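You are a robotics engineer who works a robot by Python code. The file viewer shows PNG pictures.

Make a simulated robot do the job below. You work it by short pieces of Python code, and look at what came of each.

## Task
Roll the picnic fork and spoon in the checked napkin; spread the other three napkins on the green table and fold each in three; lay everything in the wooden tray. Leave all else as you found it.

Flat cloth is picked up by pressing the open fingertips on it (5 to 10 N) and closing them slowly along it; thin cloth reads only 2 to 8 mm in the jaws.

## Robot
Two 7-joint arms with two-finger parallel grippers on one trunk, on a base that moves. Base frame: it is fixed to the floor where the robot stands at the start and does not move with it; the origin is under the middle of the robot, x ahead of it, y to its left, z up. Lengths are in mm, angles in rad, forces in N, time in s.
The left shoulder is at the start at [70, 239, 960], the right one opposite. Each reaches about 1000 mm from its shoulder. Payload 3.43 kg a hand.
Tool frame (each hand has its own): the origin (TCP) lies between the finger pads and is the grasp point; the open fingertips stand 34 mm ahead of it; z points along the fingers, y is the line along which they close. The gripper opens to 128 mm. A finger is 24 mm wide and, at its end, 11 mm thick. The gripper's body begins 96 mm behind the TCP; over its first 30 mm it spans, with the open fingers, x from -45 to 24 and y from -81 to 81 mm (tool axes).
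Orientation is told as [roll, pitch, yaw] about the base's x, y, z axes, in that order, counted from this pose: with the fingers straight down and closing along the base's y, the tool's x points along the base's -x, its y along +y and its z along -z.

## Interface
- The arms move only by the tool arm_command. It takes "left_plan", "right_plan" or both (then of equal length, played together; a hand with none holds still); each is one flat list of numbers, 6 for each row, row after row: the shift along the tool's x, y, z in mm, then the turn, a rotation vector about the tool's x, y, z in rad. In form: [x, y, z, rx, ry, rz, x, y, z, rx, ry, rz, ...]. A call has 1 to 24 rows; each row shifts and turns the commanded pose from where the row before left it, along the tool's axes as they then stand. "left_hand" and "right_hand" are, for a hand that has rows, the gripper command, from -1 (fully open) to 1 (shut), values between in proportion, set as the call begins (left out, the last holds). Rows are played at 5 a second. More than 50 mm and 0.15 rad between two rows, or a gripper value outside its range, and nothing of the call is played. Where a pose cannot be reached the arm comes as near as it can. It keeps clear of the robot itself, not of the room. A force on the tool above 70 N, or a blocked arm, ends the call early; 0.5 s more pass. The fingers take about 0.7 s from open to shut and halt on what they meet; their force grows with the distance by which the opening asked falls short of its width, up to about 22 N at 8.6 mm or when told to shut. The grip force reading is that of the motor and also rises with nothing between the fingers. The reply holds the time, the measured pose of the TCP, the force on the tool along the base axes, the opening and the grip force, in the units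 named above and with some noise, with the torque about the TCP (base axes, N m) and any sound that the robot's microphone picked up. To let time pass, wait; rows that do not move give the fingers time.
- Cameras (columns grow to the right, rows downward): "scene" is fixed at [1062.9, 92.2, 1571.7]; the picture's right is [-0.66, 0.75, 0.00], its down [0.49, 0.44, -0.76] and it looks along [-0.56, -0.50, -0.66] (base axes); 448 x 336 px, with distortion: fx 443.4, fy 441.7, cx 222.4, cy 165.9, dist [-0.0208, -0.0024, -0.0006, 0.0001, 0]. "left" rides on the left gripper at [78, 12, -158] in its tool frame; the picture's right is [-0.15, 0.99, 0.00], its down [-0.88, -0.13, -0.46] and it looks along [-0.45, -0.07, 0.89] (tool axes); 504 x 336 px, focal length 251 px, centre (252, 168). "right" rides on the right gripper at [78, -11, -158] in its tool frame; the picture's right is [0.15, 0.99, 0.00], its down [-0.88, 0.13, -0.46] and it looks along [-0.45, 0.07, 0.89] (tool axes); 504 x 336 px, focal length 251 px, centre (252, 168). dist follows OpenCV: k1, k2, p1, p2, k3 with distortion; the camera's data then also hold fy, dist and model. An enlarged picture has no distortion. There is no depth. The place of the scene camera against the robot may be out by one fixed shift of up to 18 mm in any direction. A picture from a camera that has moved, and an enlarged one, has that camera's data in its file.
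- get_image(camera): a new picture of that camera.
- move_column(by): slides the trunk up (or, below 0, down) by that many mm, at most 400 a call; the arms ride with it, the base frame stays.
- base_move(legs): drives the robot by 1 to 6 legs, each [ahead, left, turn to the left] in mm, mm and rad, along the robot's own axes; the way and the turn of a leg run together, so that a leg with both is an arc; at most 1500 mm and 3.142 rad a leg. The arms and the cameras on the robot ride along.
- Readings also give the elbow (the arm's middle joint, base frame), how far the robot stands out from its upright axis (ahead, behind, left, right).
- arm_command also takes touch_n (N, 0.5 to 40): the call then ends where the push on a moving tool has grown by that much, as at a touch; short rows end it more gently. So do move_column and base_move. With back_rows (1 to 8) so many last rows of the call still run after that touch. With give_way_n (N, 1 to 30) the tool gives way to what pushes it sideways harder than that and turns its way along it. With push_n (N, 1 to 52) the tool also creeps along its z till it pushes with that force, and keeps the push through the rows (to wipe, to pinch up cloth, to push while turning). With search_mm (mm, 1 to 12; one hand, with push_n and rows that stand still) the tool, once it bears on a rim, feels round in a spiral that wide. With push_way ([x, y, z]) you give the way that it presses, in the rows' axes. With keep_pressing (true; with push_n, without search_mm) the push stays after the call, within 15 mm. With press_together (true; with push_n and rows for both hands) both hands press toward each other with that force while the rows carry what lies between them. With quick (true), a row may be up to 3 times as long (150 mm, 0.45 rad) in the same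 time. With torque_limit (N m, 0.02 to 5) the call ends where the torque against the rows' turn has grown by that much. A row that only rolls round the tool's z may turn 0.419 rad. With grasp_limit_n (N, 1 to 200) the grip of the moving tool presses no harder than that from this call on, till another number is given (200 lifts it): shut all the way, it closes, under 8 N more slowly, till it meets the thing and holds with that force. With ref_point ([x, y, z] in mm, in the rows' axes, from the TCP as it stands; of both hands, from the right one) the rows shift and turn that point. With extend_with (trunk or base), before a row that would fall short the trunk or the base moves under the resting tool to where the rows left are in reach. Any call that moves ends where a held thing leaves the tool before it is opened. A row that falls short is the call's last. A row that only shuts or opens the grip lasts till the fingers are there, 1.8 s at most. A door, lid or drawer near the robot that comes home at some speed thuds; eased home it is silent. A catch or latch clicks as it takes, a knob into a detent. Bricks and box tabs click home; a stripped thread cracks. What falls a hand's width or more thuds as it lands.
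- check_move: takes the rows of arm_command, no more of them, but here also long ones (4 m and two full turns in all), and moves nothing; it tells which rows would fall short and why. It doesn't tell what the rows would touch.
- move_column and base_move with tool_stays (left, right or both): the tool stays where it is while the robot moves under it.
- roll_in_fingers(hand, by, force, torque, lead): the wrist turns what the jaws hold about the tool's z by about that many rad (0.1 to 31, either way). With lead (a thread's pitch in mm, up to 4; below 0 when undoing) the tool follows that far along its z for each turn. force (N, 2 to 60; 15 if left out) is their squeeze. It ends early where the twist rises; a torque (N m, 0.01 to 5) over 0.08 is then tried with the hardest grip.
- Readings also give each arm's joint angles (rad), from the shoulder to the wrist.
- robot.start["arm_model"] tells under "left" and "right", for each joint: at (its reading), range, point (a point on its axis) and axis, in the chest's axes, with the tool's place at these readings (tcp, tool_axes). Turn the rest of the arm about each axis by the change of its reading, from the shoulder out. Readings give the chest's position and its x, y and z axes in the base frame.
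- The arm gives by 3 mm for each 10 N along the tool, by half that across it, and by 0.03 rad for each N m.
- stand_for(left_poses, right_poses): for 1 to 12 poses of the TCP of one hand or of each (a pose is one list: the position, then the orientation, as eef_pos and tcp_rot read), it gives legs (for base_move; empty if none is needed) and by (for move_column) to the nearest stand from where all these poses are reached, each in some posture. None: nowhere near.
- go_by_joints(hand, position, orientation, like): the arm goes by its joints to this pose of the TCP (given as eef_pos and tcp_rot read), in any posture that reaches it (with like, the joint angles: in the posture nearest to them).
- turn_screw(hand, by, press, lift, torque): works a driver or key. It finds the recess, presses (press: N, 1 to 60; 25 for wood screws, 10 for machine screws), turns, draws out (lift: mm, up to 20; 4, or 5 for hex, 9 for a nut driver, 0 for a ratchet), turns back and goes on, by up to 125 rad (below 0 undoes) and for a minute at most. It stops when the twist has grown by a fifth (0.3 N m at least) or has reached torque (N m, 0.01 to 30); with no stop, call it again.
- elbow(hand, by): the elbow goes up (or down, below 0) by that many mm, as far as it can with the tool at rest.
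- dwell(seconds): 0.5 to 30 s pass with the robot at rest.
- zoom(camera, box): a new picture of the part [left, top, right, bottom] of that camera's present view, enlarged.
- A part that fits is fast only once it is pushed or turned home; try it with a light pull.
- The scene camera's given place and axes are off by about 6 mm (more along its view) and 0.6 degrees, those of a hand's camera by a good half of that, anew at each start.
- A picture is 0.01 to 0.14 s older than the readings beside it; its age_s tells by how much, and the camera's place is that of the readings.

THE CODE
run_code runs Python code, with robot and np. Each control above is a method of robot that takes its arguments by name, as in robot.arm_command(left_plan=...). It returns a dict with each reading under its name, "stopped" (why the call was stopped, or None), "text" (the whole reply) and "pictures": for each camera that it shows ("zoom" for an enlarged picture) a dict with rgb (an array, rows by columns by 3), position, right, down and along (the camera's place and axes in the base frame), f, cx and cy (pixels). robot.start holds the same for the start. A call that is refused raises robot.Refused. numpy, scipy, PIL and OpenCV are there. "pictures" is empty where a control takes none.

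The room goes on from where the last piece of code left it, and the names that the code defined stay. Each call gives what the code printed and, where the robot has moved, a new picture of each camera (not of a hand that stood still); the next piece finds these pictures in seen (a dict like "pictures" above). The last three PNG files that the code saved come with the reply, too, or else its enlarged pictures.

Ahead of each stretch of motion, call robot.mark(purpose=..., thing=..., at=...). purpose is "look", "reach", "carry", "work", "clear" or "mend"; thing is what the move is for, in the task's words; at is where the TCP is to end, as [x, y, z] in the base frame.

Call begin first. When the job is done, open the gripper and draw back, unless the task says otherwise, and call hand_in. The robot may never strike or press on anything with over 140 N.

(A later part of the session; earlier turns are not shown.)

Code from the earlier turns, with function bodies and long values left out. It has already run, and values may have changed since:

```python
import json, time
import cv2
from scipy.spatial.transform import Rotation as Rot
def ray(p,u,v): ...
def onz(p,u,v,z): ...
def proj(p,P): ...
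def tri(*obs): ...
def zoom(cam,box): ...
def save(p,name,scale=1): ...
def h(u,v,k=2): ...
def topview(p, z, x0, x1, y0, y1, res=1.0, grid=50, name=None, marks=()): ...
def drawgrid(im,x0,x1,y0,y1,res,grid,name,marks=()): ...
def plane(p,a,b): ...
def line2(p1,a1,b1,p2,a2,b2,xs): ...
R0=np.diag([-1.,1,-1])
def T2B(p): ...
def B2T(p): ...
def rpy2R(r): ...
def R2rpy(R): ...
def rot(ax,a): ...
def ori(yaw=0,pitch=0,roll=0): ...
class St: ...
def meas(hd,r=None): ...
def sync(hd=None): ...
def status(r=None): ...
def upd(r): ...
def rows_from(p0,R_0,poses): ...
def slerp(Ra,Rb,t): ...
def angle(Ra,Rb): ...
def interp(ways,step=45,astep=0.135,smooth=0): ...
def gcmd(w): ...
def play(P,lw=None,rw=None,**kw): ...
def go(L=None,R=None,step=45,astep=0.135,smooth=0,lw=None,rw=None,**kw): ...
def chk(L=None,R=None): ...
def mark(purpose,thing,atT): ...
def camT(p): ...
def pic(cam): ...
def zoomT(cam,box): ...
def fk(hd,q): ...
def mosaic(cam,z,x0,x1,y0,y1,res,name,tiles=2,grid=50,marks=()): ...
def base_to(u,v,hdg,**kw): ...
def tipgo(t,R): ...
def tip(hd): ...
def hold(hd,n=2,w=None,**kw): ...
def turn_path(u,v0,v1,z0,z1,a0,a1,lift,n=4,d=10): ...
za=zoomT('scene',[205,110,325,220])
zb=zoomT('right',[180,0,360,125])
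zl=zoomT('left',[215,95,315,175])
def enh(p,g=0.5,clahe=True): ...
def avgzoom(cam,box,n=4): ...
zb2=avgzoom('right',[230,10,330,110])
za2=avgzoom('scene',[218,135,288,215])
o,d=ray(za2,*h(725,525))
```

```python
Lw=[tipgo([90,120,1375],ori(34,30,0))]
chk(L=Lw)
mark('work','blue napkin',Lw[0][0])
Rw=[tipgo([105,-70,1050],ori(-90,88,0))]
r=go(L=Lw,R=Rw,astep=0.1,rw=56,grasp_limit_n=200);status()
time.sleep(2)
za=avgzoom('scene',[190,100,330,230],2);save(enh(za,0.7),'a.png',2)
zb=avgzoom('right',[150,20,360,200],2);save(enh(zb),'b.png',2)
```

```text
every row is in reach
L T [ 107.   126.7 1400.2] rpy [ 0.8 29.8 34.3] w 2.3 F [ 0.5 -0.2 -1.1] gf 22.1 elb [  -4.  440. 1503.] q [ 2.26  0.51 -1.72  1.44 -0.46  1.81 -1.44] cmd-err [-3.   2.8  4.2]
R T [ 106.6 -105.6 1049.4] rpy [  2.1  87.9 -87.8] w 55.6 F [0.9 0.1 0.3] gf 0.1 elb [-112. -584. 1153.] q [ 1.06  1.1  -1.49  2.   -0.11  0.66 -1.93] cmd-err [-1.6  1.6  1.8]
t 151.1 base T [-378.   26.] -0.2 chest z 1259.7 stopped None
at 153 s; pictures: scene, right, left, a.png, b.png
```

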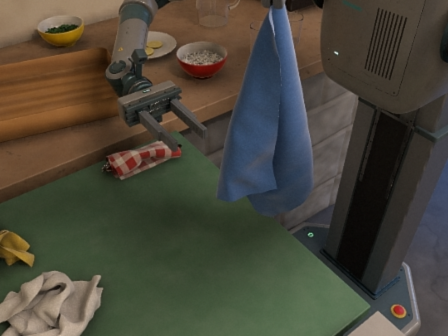

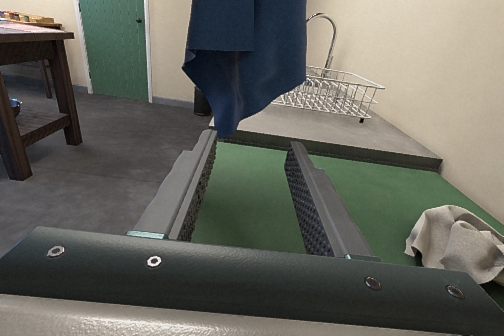

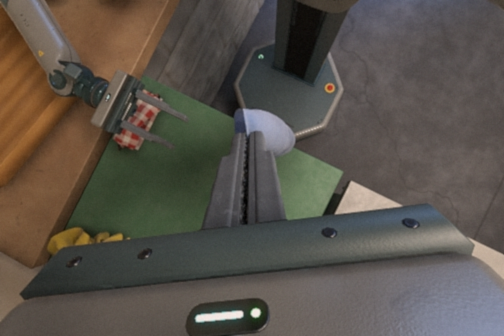

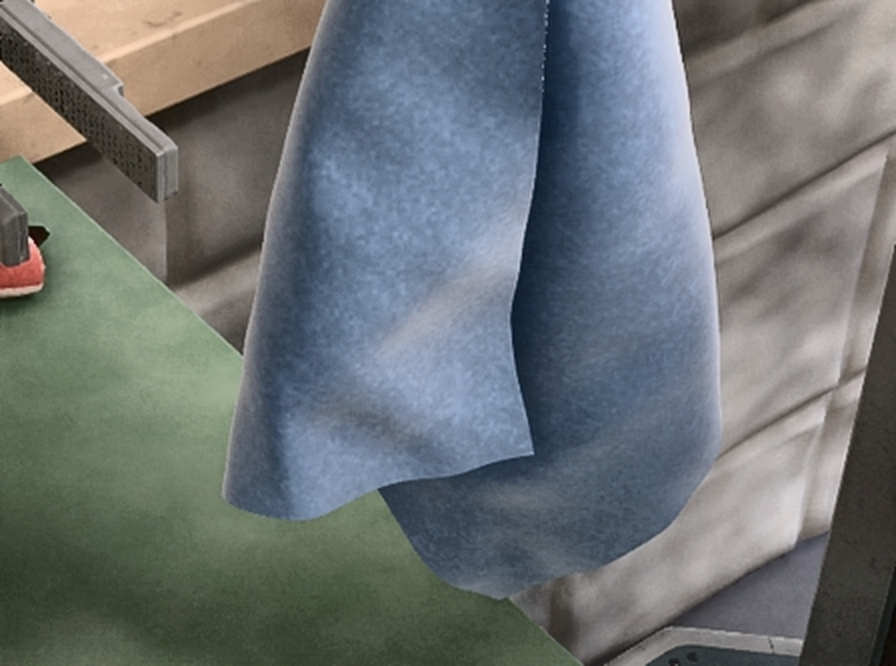

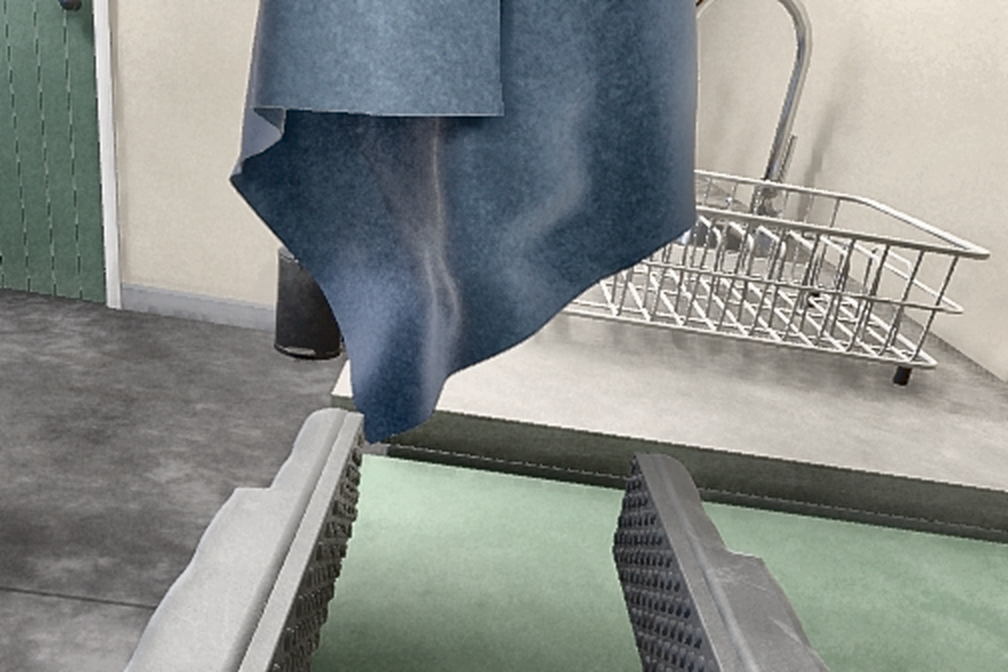

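```python
za=avgzoom('scene',[190,100,330,230],2);save(enh(za,0.7),'a.png',2)
zb=avgzoom('right',[150,0,360,150],2);save(enh(zb),'b.png',2)
zl=avgzoom('left',[200,80,340,190],2);save(enh(zl),'c.png',2)
print(tip('left'))
```

```text
[  92.82605102  117.55252919 1370.69703942]
at 153 s; pictures: a.png, b.png, c.png
```

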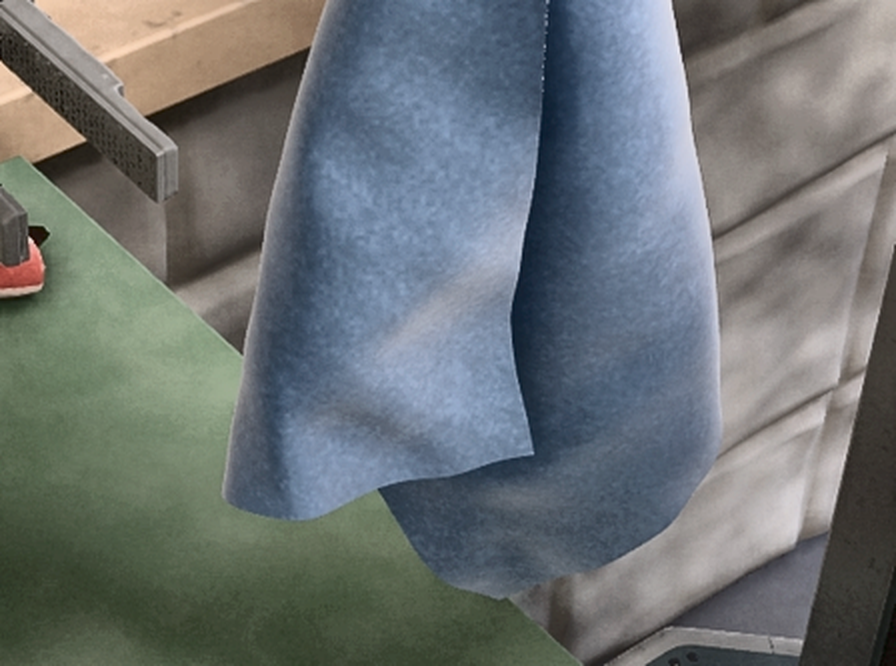

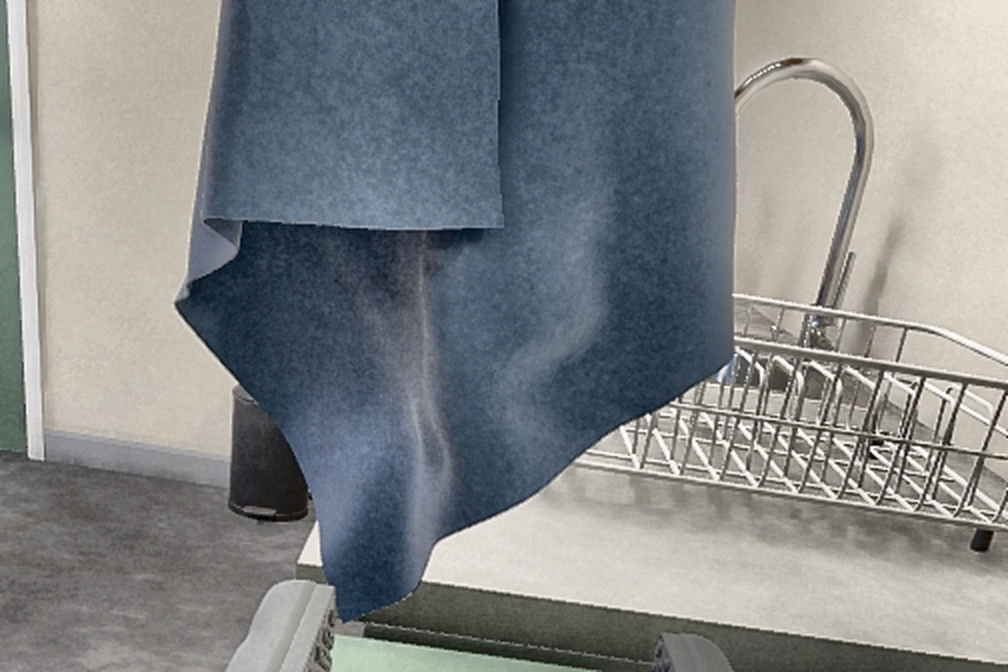

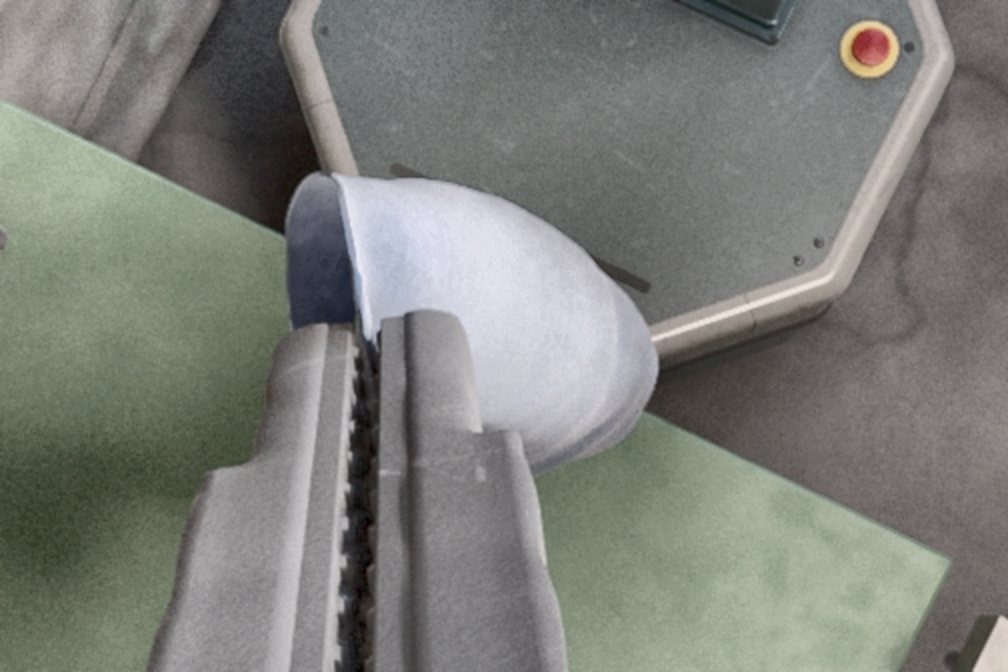

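```python
print('Dfold',tri((za,*h(225,497)),(zb,*h(733,362))))
print('C',tri((za,*h(497,598)),(zb,*h(343,622))))
print('Bfold',tri((za,*h(718,455)),(zb,*h(175,303))))
o,d=ray(zb,*h(503,227))
for v in (30,50,70,90): print('B ray',(o+d*(v-o[1])/d[1]).round(1))
o,d=ray(zb,*h(205,220))
for v in (30,50,70,90): print('B flap fold ray',(o+d*(v-o[1])/d[1]).round(1))
o,d=ray(za,*h(533,453))
for zz in (1040,1060,1080,1100): print('D ray',(o+d*(zz-o[2])/d[2]).round(1))
status()
```

```text
Dfold (array([ 176.04228296,  109.58120137, 1080.10185274]), [1.5025464024985626, 1.5025464024985156])
C (array([ 62.28063771, 118.41503842, 969.6985513 ]), [0.3428930350134662, 0.34289303501338736])
Bfold (array([  -0.11278444,  161.5901864 , 1053.9600172 ]), [12.817240813513985, 12.817240813514099])
B ray [  99.2   30.  1112.6]
B ray [  99.4   50.  1111.2]
B ray [  99.6   70.  1109.8]
B ray [  99.8   90.  1108.4]
B flap fold ray [  29.9   30.  1103.7]
B flap fold ray [  25.4   50.  1101.8]
B flap fold ray [  20.8   70.  1099.8]
B flap fold ray [  16.3   90.  1097.8]
D ray [  54.7  121.2 1040. ]
D ray [  69.9  135.9 1060. ]
D ray [  85.   150.7 1080. ]
D ray [ 100.1  165.4 1100. ]
L T [ 107.   126.7 1400.2] rpy [ 0.8 29.8 34.3] w 2.3 F [ 0.5 -0.2 -1.1] gf 22.1 elb [  -4.  440. 1503.] q [ 2.26  0.51 -1.72  1.44 -0.46  1.81 -1.44] cmd-err [-3.   2.8  4.2]
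R T [ 106.6 -105.6 1049.4] rpy [  2.1  87.9 -87.8] w 55.6 F [0.9 0.1 0.3] gf 0.1 elb [-112. -584. 1153.] q [ 1.06  1.1  -1.49  2.   -0.11  0.66 -1.93] cmd-err [-1.6  1.6  1.8]
t 151.1 base T [-378.   26.] -0.2 chest z 1259.7 stopped None
at 153 s; pictures: none, as the robot has not moved
```

```python
Lw=[tipgo([95,120,1345],ori(-12,28,0))]
Bx=np.array([95-29+3,120-38-2,1082.])
Og=ori(-44,88,0)
Rw=[tipgo(Bx-85*Og[:,2]+[0,0,14],Og)]
print(Rw[0][0])
c1=chk(L=Lw);c2=chk(R=Rw)
```

```text
[ 154.54929016   -2.6139892  1100.15304011]
every row is in reach
every row is in reach
at 153 s; pictures: scene
```

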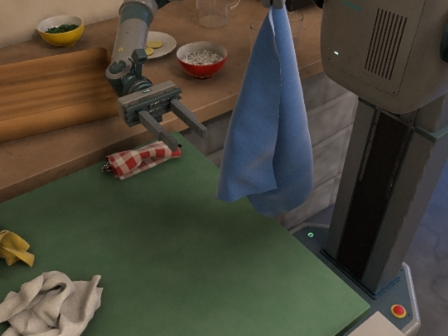

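```python
zb_prev=zb;Lprev=meas('left')
mark('reach','blue napkin',Rw[0][0])
r=go(L=Lw,R=Rw,astep=0.08,rw=40);status()
time.sleep(2)
za=avgzoom('scene',[190,100,330,230],2);save(enh(za,0.7),'a.png',2)
zb=avgzoom('right',[150,10,360,190],2);save(enh(zb),'b.png',2)
```

```text
L T [ 112.3  114.4 1371.6] rpy [  0.6  28.2 -11.8] w 2.3 F [ 0.9  1.7 -0.6] gf 22.8 elb [  10.  355. 1530.] q [ 2.3   0.29 -1.87  1.36 -0.52  2.   -2.26] cmd-err [-1.6  2.3  3.4]
R T [ 155.3   -5.4 1098. ] rpy [  5.2  88.  -38.9] w 39.6 F [ 1.5 -0.7  0.6] gf 0.1 elb [  72. -392. 1172.] q [ 1.35  0.49 -1.59  1.31 -0.19  1.53 -1.74] cmd-err [-0.8  2.8  2.2]
t 157.1 base T [-378.   26.] -0.2 chest z 1259.7 stopped None
at 157 s; pictures: scene, right, left, a.png, b.png
```

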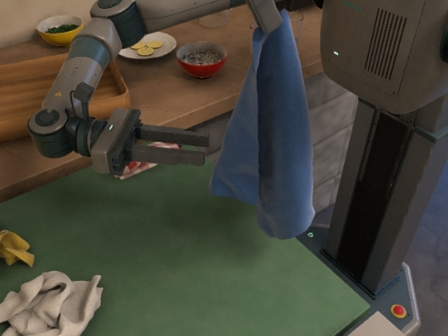

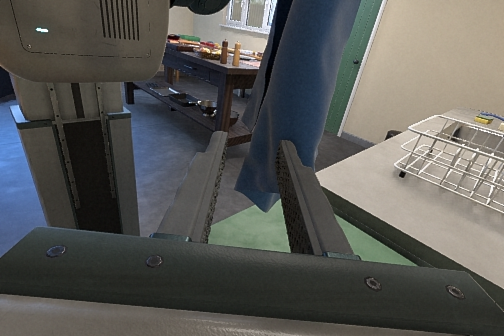

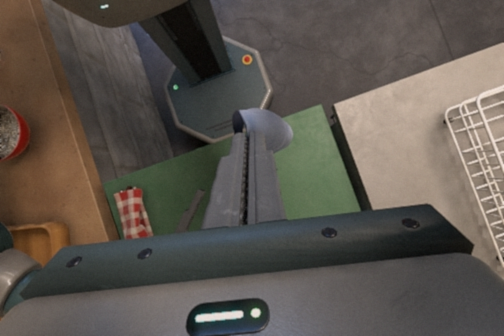

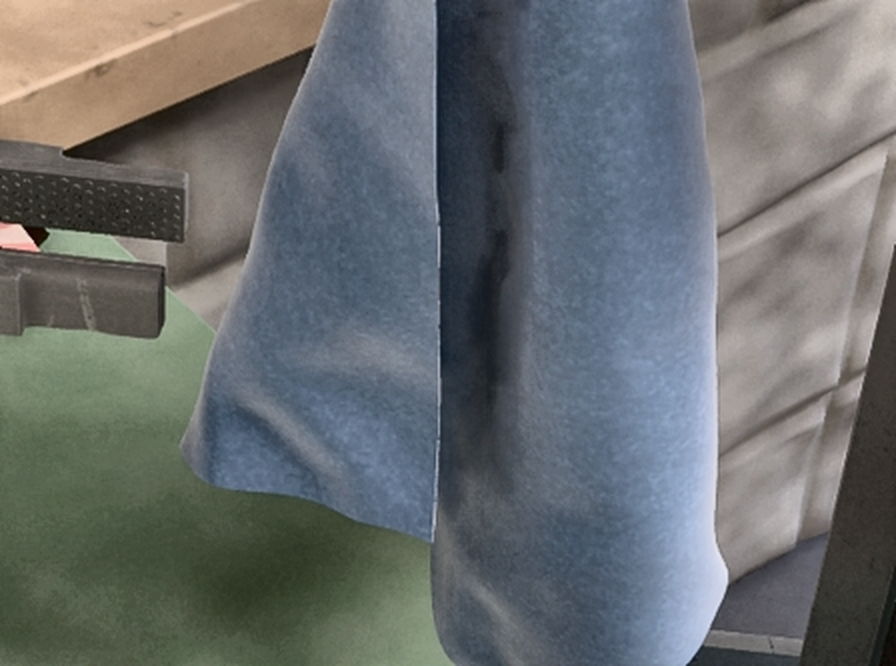

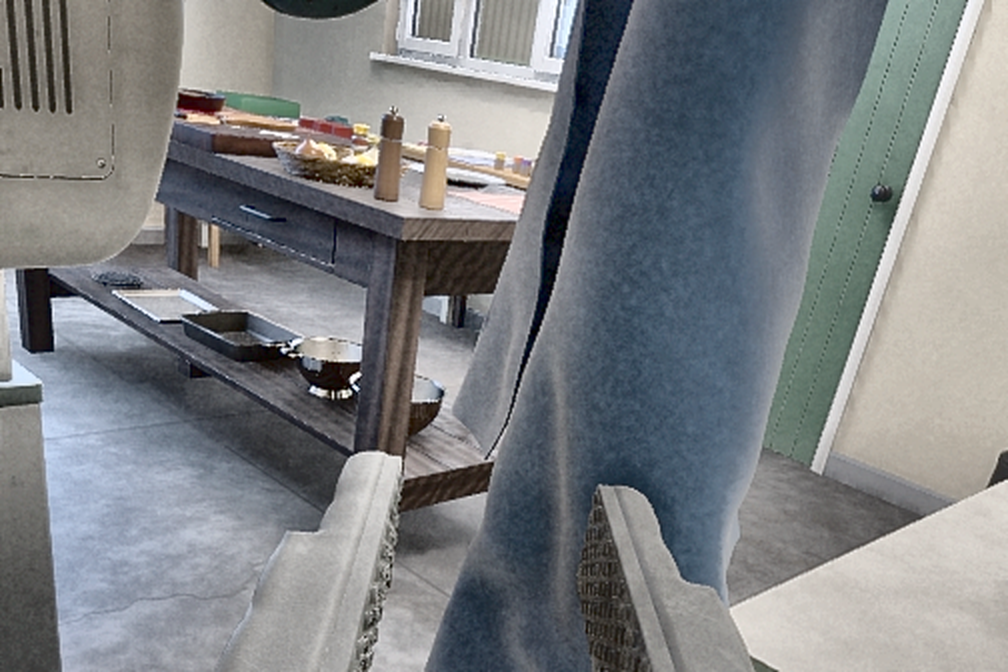

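```python
pr=pic('right');ps=pic('scene')
zb3=avgzoom('right',[190,90,340,230],2);save(enh(zb3),'a.png',2)
za3=avgzoom('scene',[195,130,335,245],2);save(enh(za3,0.7),'b.png',2)
print('Dfold',tri((za,*h(182,445)),(pr,235,189)))
print('x',tri((za,*h(432,541)),(pr,266,211)))
o,d=ray(za,*h(432,541))
for zz in (1000,1020,1040,1060,1080,1100):
    P=o+d*(zz-o[2])/d[2];print('D',P.round(),proj(pr,P)[0].round(),(proj(zb3,P)[0]*2).round())
o,d=ray(zb,*h(488,457))
for zz in (1100,1090,1080,1070):
    P=o+d*(zz-o[2])/d[2];print('B',P.round(),(proj(za3,P)[0]*2).round())
```

```text
Dfold (array([ 125.37417587,   28.5221832 , 1031.4666154 ]), [16.291942756584053, 16.291942756584092])
x (array([ 89.58334071,  98.66538643, 982.03097715]), [15.776118406953646, 15.776118406953595])
D [  83.  104. 1000.] [261. 186.] [487. 461.]
D [  96.  119. 1020.] [278. 175.] [569. 408.]
D [ 109.  133. 1040.] [296. 163.] [655. 353.]
D [ 122.  147. 1060.] [315. 151.] [745. 295.]
D [ 135.  161. 1080.] [335. 139.] [840. 234.]
D [ 148.  176. 1100.] [356. 125.] [940. 170.]
B [ 113.   35. 1100.] [188. 108.]
B [  95.   54. 1090.] [276. 145.]
B [  77.   73. 1080.] [363. 181.]
B [  59.   92. 1070.] [449. 217.]
at 157 s; pictures: a.png, b.png
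```

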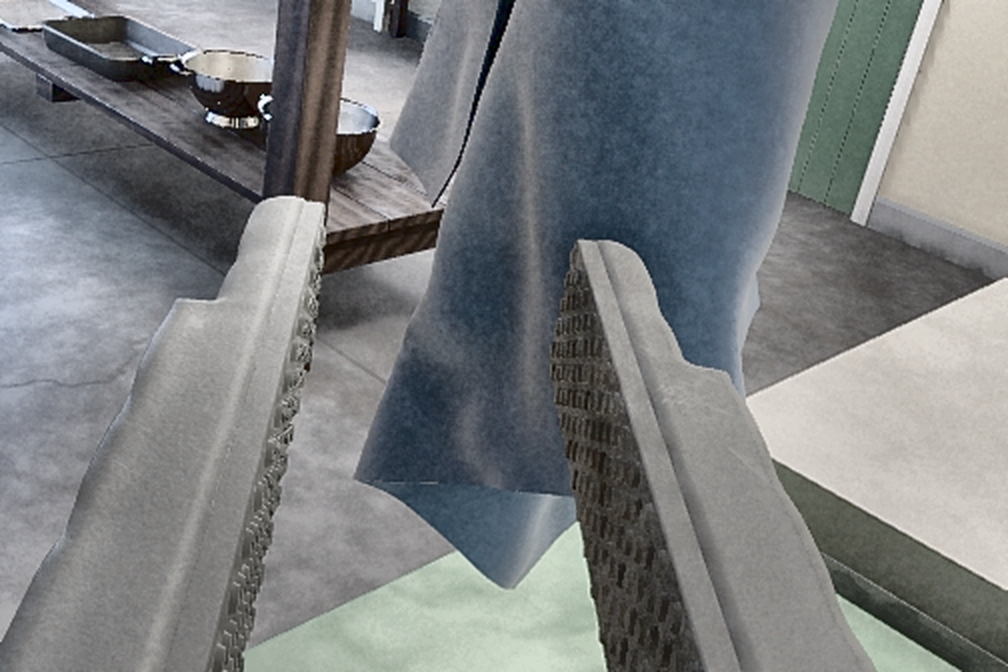

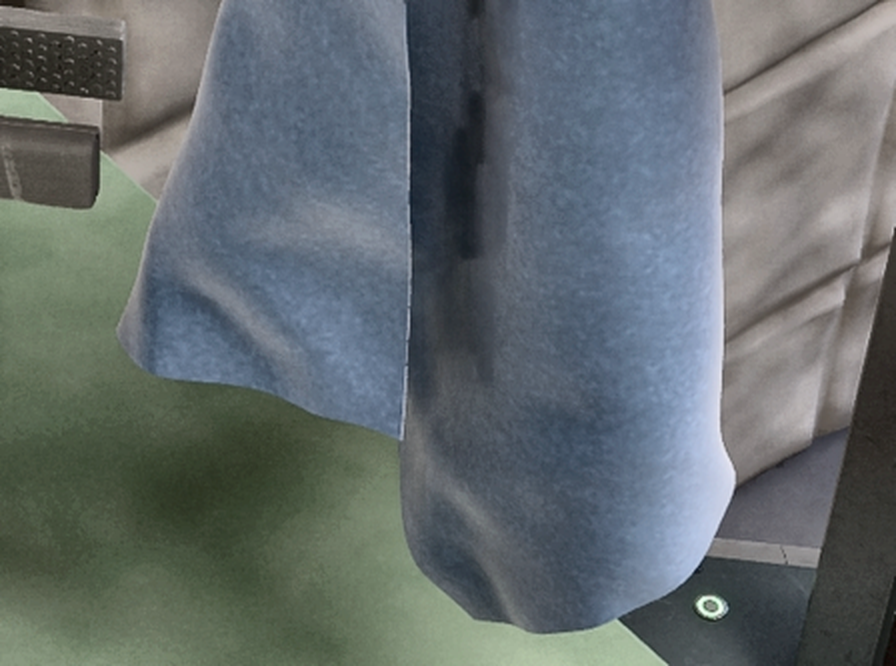

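```python
def rel(p,t,yaw):
    "camera expressed in the frame of a hanging napkin (tip t, yaw deg) and mapped to the present one"
    t1=tip('left');y1=Rot.from_matrix(meas('left')[1]@R0.T).as_euler('xyz',degrees=True)[2]
    Rz=rot('z',y1-yaw);q=dict(p);q['position']=t1+Rz@(np.array(p['position'])-np.array(t))
    for k in ('right','down','along'): q[k]=Rz@np.array(p[k])
    return q
s1=([70.8,107.1,1367.2],90.1);s2=([92.8,117.6,1370.7],34.3)
za_2=rel(za,*s2);zb_2=rel(zb_prev,*s2);za_1=rel(za2,*s1);zb_1=rel(zb2,*s1)
print('tip',tip('left'))
print('D',tri((za_2,*h(533,453)),(za,*h(432,541))))
print('Dfold',tri((za_2,*h(225,497)),(za,*h(182,445))))
print('Dfold',tri((za_1,*h(268,540)),(zb3,*h(357,478))),tri((za_1,*h(268,540)),(za_2,*h(225,497))),tri((zb_2,*h(733,362)),(zb3,*h(357,478))))
print('B',tri((zb_2,*h(503,227)),(zb,*h(488,457))),tri((za_1,*h(328,225)),(zb_2,*h(503,227)),(zb_1,*h(657,184))))
print('C',tri((zb_2,*h(343,622)),(zb3,*h(510,590))))
print(pr['position'])
```

```text
tip [  96.60719427  118.02573072 1341.6342437 ]
D (array([ 121.07114686,  146.08675387, 1057.6251658 ]), [0.7407709864853746, 0.7407709864854812])
Dfold (array([ 152.38435143,   55.24187315, 1051.99130075]), [3.0982987638038457, 3.0982987638039057])
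Dfold (array([ 57.49919964,  77.87399788, 988.63450659]), [1.1382342629225772, 1.1382342629226259]) (array([  86.83166689,   49.77095585, 1009.68670656]), [14.52832284558554, 14.528322845585615]) (array([ 114.87618966,   25.11969162, 1050.52482161]), [7.397681929581823, 7.397681929581903])
B (array([  69.4204596 ,   81.22033828, 1078.36415344]), [2.3207616118459518, 2.320761611846173]) (array([  67.21879174,   79.59651387, 1080.71333561]), [0.9882888822057907, 0.4961723163778413, 1.0815036079675504])
C (array([ 76.73414623, 138.18607624, 937.94930347]), [3.349467218890715, 3.349467218890853])
[ 259.36774872 -120.71541294 1181.1       ]
at 157 s; pictures: none, as the robot has not moved
```

```python
s3=(tip('left'),-11.8)
Lw=[tipgo([105,120,1360],ori(40,28,0)),tipgo([110,115,1375],ori(95,28,0)),tipgo([110,110,1375],ori(149,28,0))]
Og=ori(-90,88,0)
Rw=[tipgo([140,-25,1100],ori(-58,88,0)),tipgo([105,-30,1104],ori(-76,88,0)),tipgo([78,-15,1106],Og)]
chk(L=Lw+[tipgo([80,140,1330],ori(210,0,0)),tipgo([0,160,1250],ori(270,-35,0))])
mark('reach','blue napkin',Rw[-1][0])
r=go(L=Lw,R=Rw,astep=0.12,rw=40);status()
time.sleep(2)
za=avgzoom('scene',[190,100,330,230],2);save(enh(za,0.7),'a.png',2)
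zb=avgzoom('right',[150,10,360,190],2);save(enh(zb),'b.png',2)
```

```text
every row is in reach
L T [  98.2  115.7 1401.7] rpy [ -0.4  27.5 149. ] w 2.3 F [ 1.7 -1.7 -1.7] gf 21.6 elb [-139.  479. 1588.] q [ 2.69  0.6  -1.93  1.99 -0.95  1.2   0.73] cmd-err [-1.9  2.6  3.3]
R T [  78.8  -51.9 1104.7] rpy [  3.3  88.  -86.7] w 39.6 F [1.  0.7 0.2] gf 0.0 elb [ -91. -576. 1170.] q [ 1.18  1.06 -1.52  2.18 -0.13  0.44 -1.81] cmd-err [-0.8  3.   2.5]
t 162.9 base T [-378.   26.] -0.2 chest z 1259.2 stopped None
at 164 s; pictures: scene, right, left, a.png, b.png
```

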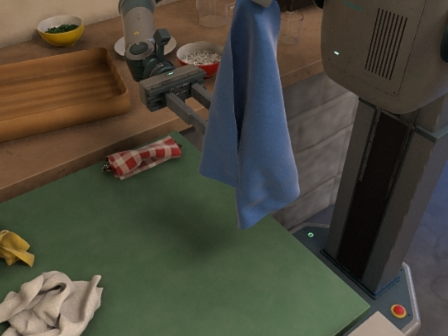

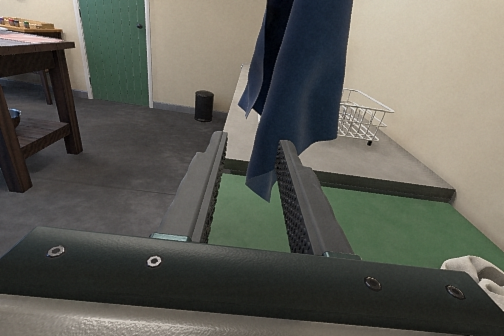

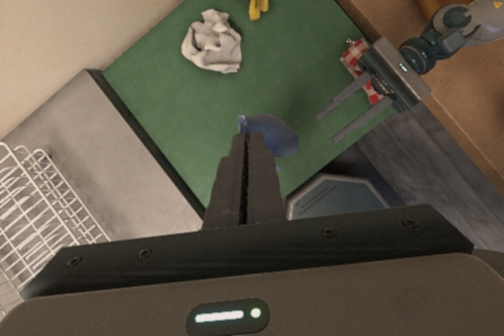

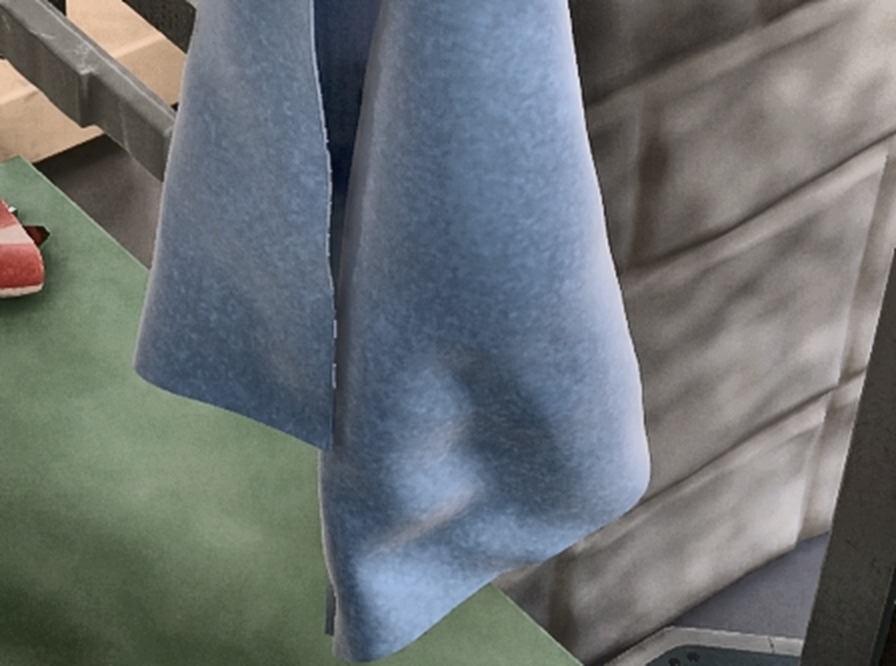

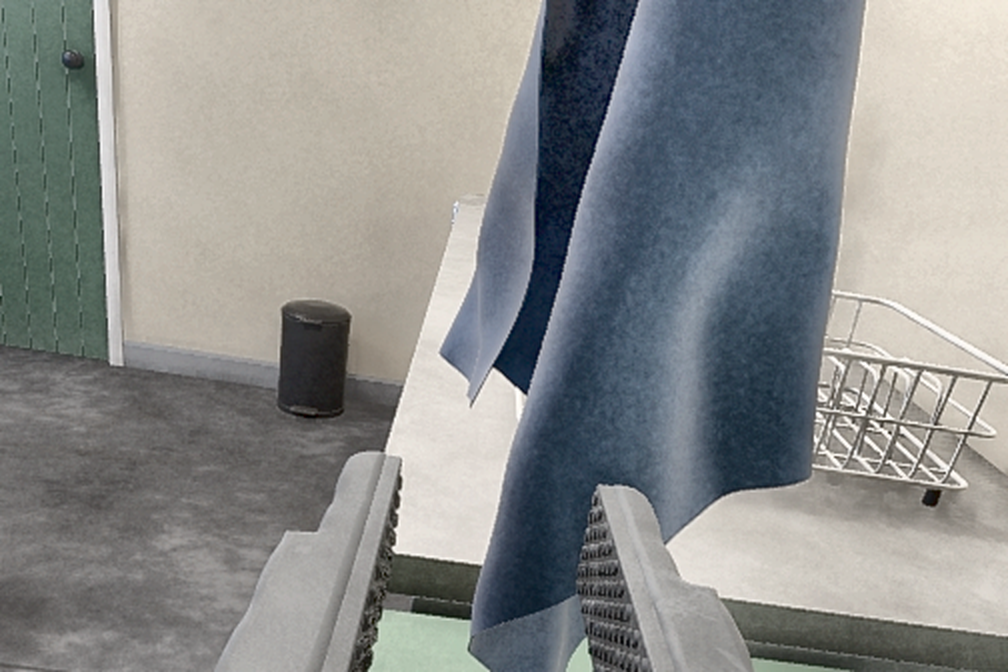

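```python
za_2=rel(za,*s2);za_3=rel(za,*s3)
D,res=tri((za_2,*h(533,453)),(za_3,*h(432,541)),(zb,*h(471,405)));print('D',D,res)
print('D rigid',tri((za_2,*h(533,453)),(za_3,*h(432,541)))[0])
print('Dfold',tri((za,*h(648,490)),(zb,*h(440,353))))
def at_v(p,u,v,V):
    o,d=ray(p,u,v);return (o+d*(V-o[1])/d[1]).round(1)
for q in [(471,405),(497,360),(520,310),(535,250),(538,120)]: print('edge',at_v(zb,*h(*q),D[1]))
for V in (60,80,100):
    print('fold sil',V,[at_v(zb,*h(*q),V) for q in [(550,300),(528,400),(497,520),(470,640)]])
zl=avgzoom('left',[220,95,330,175],2);save(enh(zl),'c.png',2)
print(zb['position'],tip('left'))
```

```text
D [  74.2568321    89.11025327 1092.18531716] [1.9442700512708866, 2.5897415364034915, 1.8182605818482234]
D rigid [  79.4311842    89.31273515 1087.53867979]
Dfold (array([  61.57741053,  182.65123776, 1079.63965918]), [4.324151489314309, 4.324151489314328])
edge [  72.4   89.1 1092.2]
edge [  78.6   89.1 1108. ]
edge [  83.3   89.1 1124.5]
edge [  84.9   89.1 1142.6]
edge [  79.9   89.1 1177.1]
fold sil 60 [array([  89.6,   60. , 1134.6]), array([  88.3,   60. , 1105.6]), array([  85. ,   60. , 1066.1]), array([  82.7,   60. , 1021.2])]
fold sil 80 [array([  91.2,   80. , 1130.6]), array([  89.8,   80. , 1099.4]), array([  86.3,   80. , 1057. ]), array([  83.8,   80. , 1008.7])]
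fold sil 100 [array([  92.8,  100. , 1126.7]), array([  91.3,  100. , 1093.3]), array([  87.6,  100. , 1047.9]), array([ 84.9, 100. , 996.2])]
[  67.96029171 -206.91120982 1187.6       ] [ 111.75886134  107.78213486 1371.54291149]
at 164 s; pictures: c.png
```

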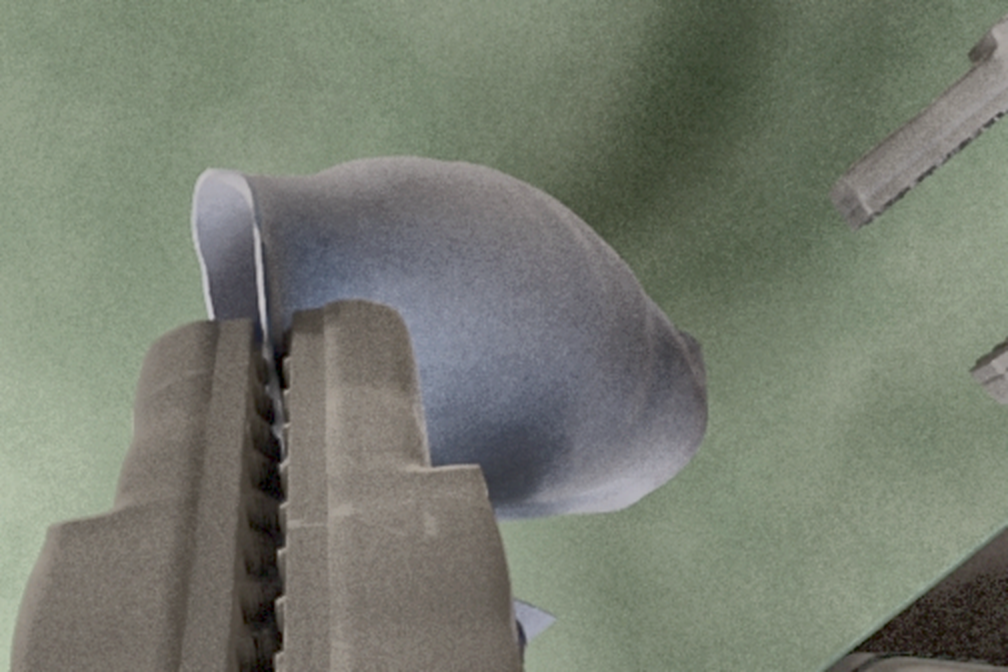

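```python
s4=(tip('left'),149.0);zb_4p=zb
Lw=[tipgo([110,110,1375],ori(176,28,0))]
Rw=[tipgo([78,20,1108],Og)]
mark('reach','blue napkin',Rw[-1][0])
r=go(L=Lw,R=Rw,astep=0.08,rw=36);status()
time.sleep(2)
zb=avgzoom('right',[180,50,330,180],2);save(enh(zb),'b.png',2)
za=avgzoom('scene',[190,100,330,230],2);save(enh(za,0.7),'a.png',2)
Dp=tip('left')+rot('z',27)@(D-s4[0]);print(Dp,proj(zb,Dp)*2,tip('right'))
```

```text
L T [  96.3  108.4 1401.1] rpy [ -0.7  27.5 175.6] w 2.3 F [ 1.5 -1.5 -1.8] gf 21.9 elb [-126.  435. 1606.] q [ 2.68  0.49 -1.86  1.98 -1.05  1.37  1.29] cmd-err [-2.2  2.7  3.9]
R T [  78.5  -16.7 1107. ] rpy [  1.6  88.  -88.2] w 35.6 F [ 0.4  0.1 -0.1] gf 0.0 elb [ -64. -556. 1163.] q [ 1.19  0.98 -1.54  2.2  -0.15  0.35 -1.79] cmd-err [-0.5  2.7  2.2]
t 165.7 base T [-378.   26.] -0.2 chest z 1259.1 stopped None
[  87.01505858   73.93388681 1091.58674963] [[520.42811714 455.15735772]] [  78.37338132   17.29119327 1105.81762726]
at 167 s; pictures: scene, right, left, b.png, a.png
```

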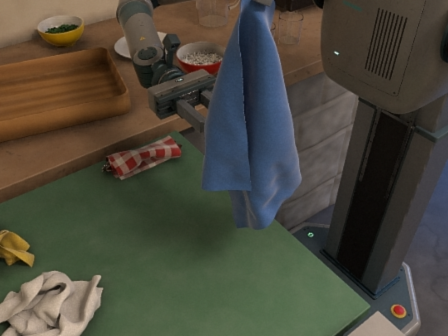

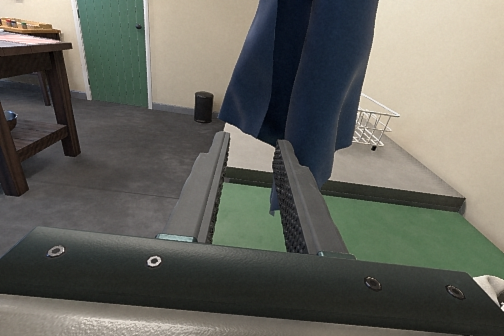

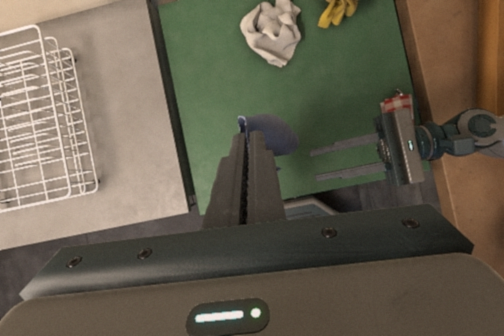

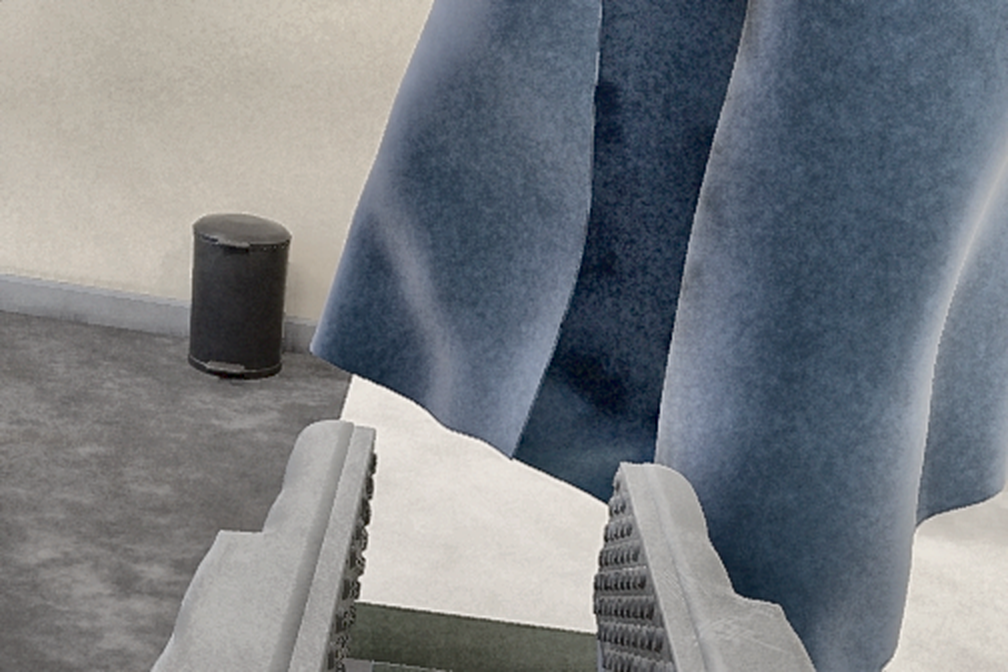

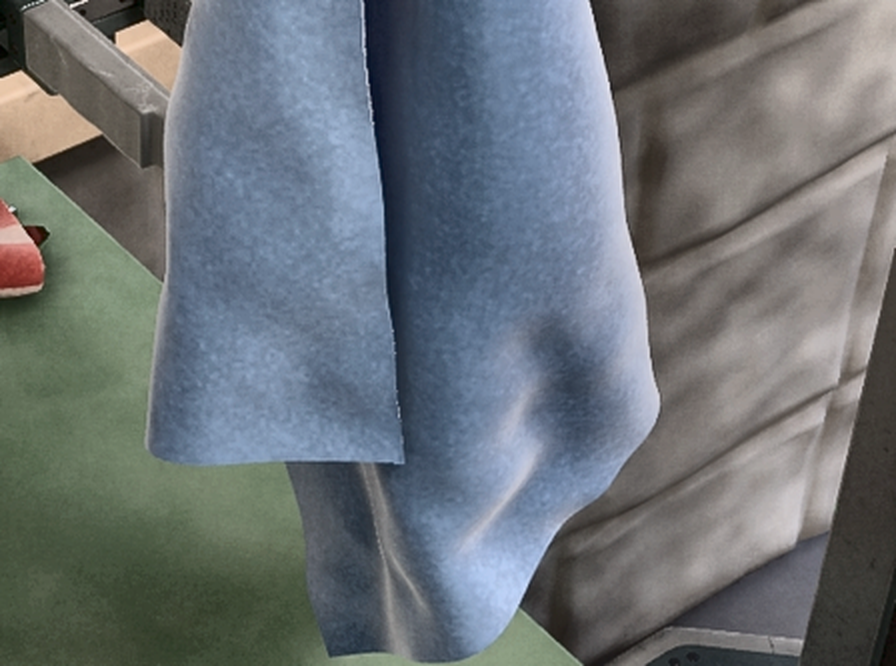

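```python
Rw=[tipgo([81,60,1106],Og),tipgo([80,106,1106],Og)]
mark('reach','blue napkin',Rw[-1][0])
r=go(R=Rw,step=[22,12]);status()
zb=avgzoom('right',[180,70,330,200],1);save(enh(zb),'a.png',2)
r=hold('right',3,w=0);status()
zb=avgzoom('right',[180,70,330,200],1);save(enh(zb),'b.png',2)
```

```text
L T [  96.1  108.8 1401.1] rpy [ -0.7  27.5 175.5] w 2.3 F [ 1.6 -1.9 -1.6] gf 21.7 elb [-126.  435. 1606.] q [ 2.68  0.49 -1.86  1.98 -1.05  1.37  1.29] cmd-err [-2.   2.4  3.9]
R T [  80.2   69.8 1104.6] rpy [  1.9  88.  -88. ] w 35.6 F [0.7 0.6 0.2] gf 0.1 elb [  -1. -493. 1145.] q [ 1.22  0.77 -1.58  2.19 -0.2   0.15 -1.74] cmd-err [-0.2  2.2  2.6]
t 168.7 base T [-378.   26.] -0.2 chest z 1259.1 stopped None
L T [  96.1  108.8 1401.1] rpy [ -0.7  27.5 175.6] w 2.3 F [ 1.4 -1.6 -1.9] gf 22.1 elb [-126.  435. 1606.] q [ 2.68  0.49 -1.86  1.98 -1.05  1.37  1.29] cmd-err [-2.   2.4  3.9]
R T [  80.5   70.  1104.8] rpy [  0.4  88.1 -89.5] w 1.8 F [1.1 0.7 0.4] gf 22.3 elb [  -1. -493. 1145.] q [ 1.22  0.77 -1.58  2.19 -0.2   0.15 -1.74] cmd-err [-0.5  2.   2.4]
t 169.6 base T [-378.   26.] -0.2 chest z 1259.1 stopped None
at 171 s; pictures: scene, right, a.png, b.png
```

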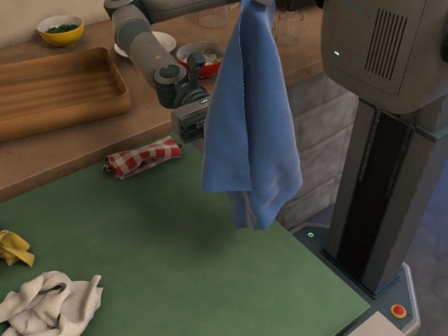

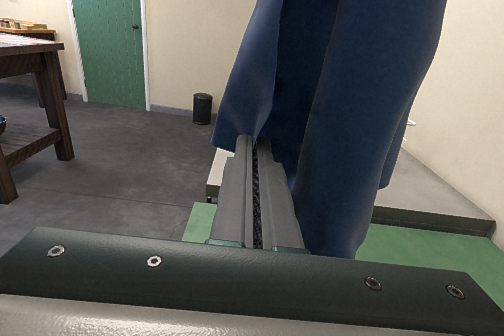

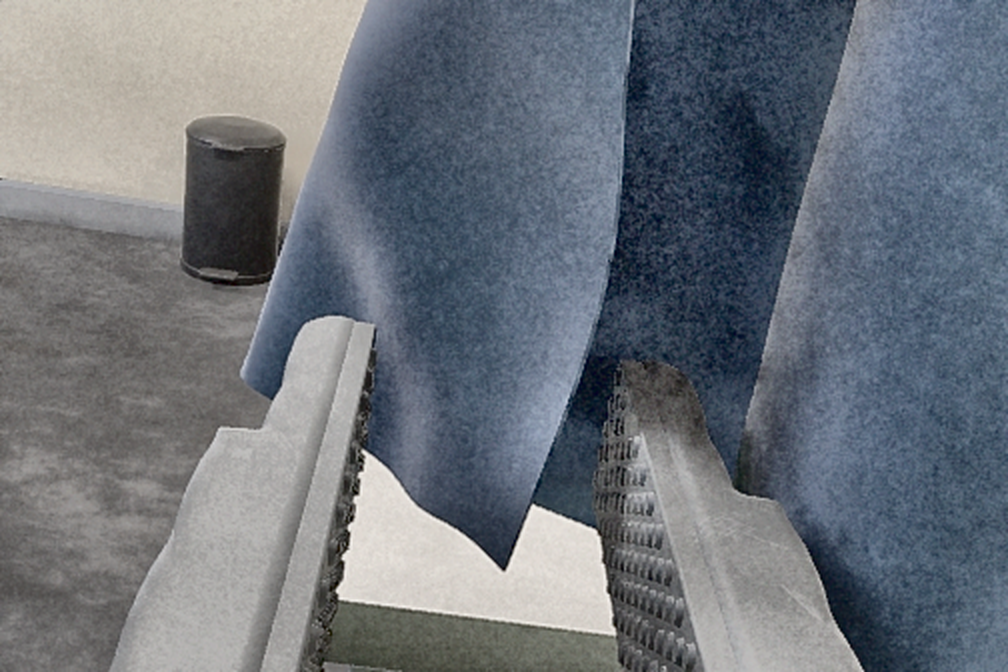

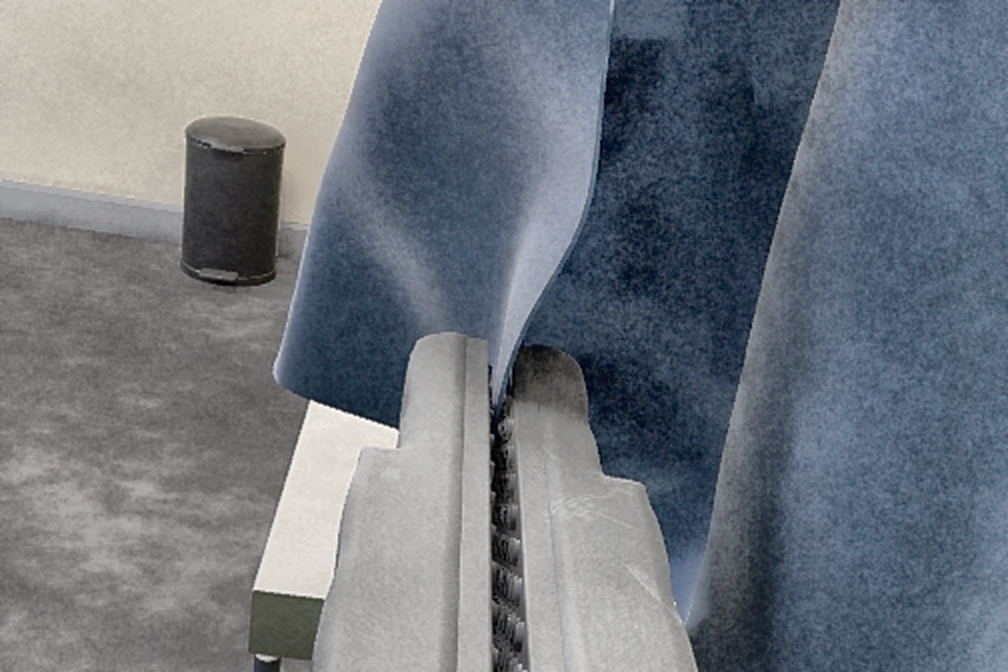

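```python
Lw=[tipgo([100,135,1335],ori(205,10,0)),tipgo([85,145,1290],ori(240,-12,0)),tipgo([70,132,1240],ori(270,-35,0))]
Rw=[tipgo([80,10,1115],ori(-90,66,0)),tipgo([75,-80,1165],ori(-90,42,0)),tipgo([70,-132,1240],ori(-90,18,0))]
chk(L=Lw,R=Rw)
mark('work','blue napkin',Lw[-1][0])
r=go(L=Lw,R=Rw,step=30,astep=0.13,smooth=1);status()
time.sleep(1)
za=avgzoom('scene',[130,0,400,240],1);save(enh(za,0.8,False),'a.png',2)
```

```text
every row is in reach
L T [  71.2  150.7 1264.8] rpy [ -0.5 -34.9 -89.6] w 2.3 F [ 1.3 -2.6 -1.1] gf 22.2 elb [-123.  562. 1504.] q [ 2.55  0.84 -2.23  2.15 -0.6   0.88  2.45] cmd-err [-1.2  0.8  3.1]
R T [  71.2 -144.2 1270.5] rpy [  0.3  17.9 -90. ] w 1.8 F [0.2 0.6 0. ] gf 22.0 elb [-129. -489. 1540.] q [ 2.63  0.74 -2.24  2.1  -0.7   1.11 -0.6 ] cmd-err [-1.2  1.7  1.8]
t 174.7 base T [-378.   26.] -0.2 chest z 1260.2 stopped None
at 176 s; pictures: scene, right, left, a.png
```

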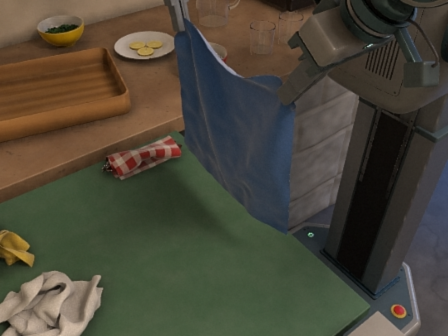

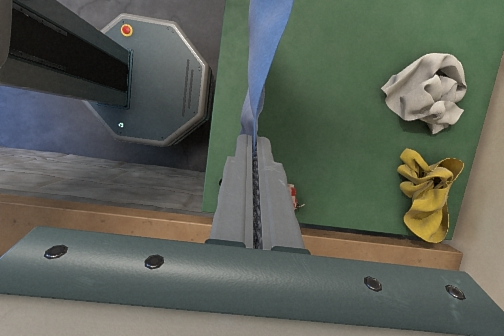

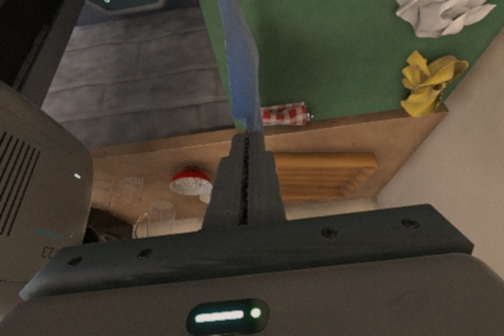

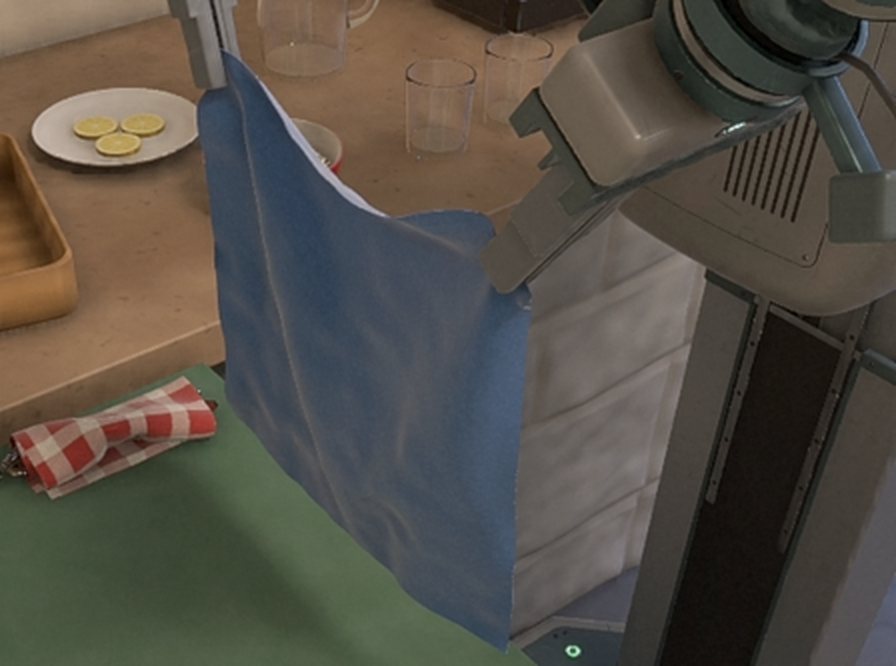

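```python
def at_u(p,u,v,U):
    o,d=ray(p,u,v);return (o+d*(U-o[0])/d[0]).round(1)
for q in [(228,398),(509,652),(200,100),(532,300),(225,52),(490,215),(390,218)]: print(q,at_u(za,*h(*q),72))
print(tip('left'),tip('right'))
def ori2(yaw,pitch,back):
    "as ori, then leaned about V so that the fingers point back toward the robot by `back` deg"
    return rot('y',back)@ori(yaw,pitch,0)
def layposes(u,z,back,yawadd,hw,vc=0,pl=-30,pr=18):
    return tipgo([u,vc+hw,z],ori2(270+yawadd,pl,back)),tipgo([u,vc-hw,z],ori2(-90-yawadd,pr,back))
seq=[layposes(-15,1225,8,0,136),layposes(-25,1080,15,0,136),layposes(60,980,22,5,136),layposes(180,920,22,12,136),layposes(295,892,20,20,136)]
chk(L=[q[0] for q in seq],R=[q[1] for q in seq])
```

```text
(228, 398) [  72.  -151.8  975.4]
(509, 652) [ 72.  175.8 980. ]
(200, 100) [  72.  -161.4 1221.1]
(532, 300) [  72.   157.1 1232.4]
(225, 52) [  72.  -125.7 1265.8]
(490, 215) [  72.   121.6 1264.2]
(390, 218) [  72.    42.6 1226.2]
[  70.97653363  131.29001072 1236.91363327] [  71.35648346 -133.77752578 1238.14187184]
every row is in reach
at 176 s; pictures: scene
```

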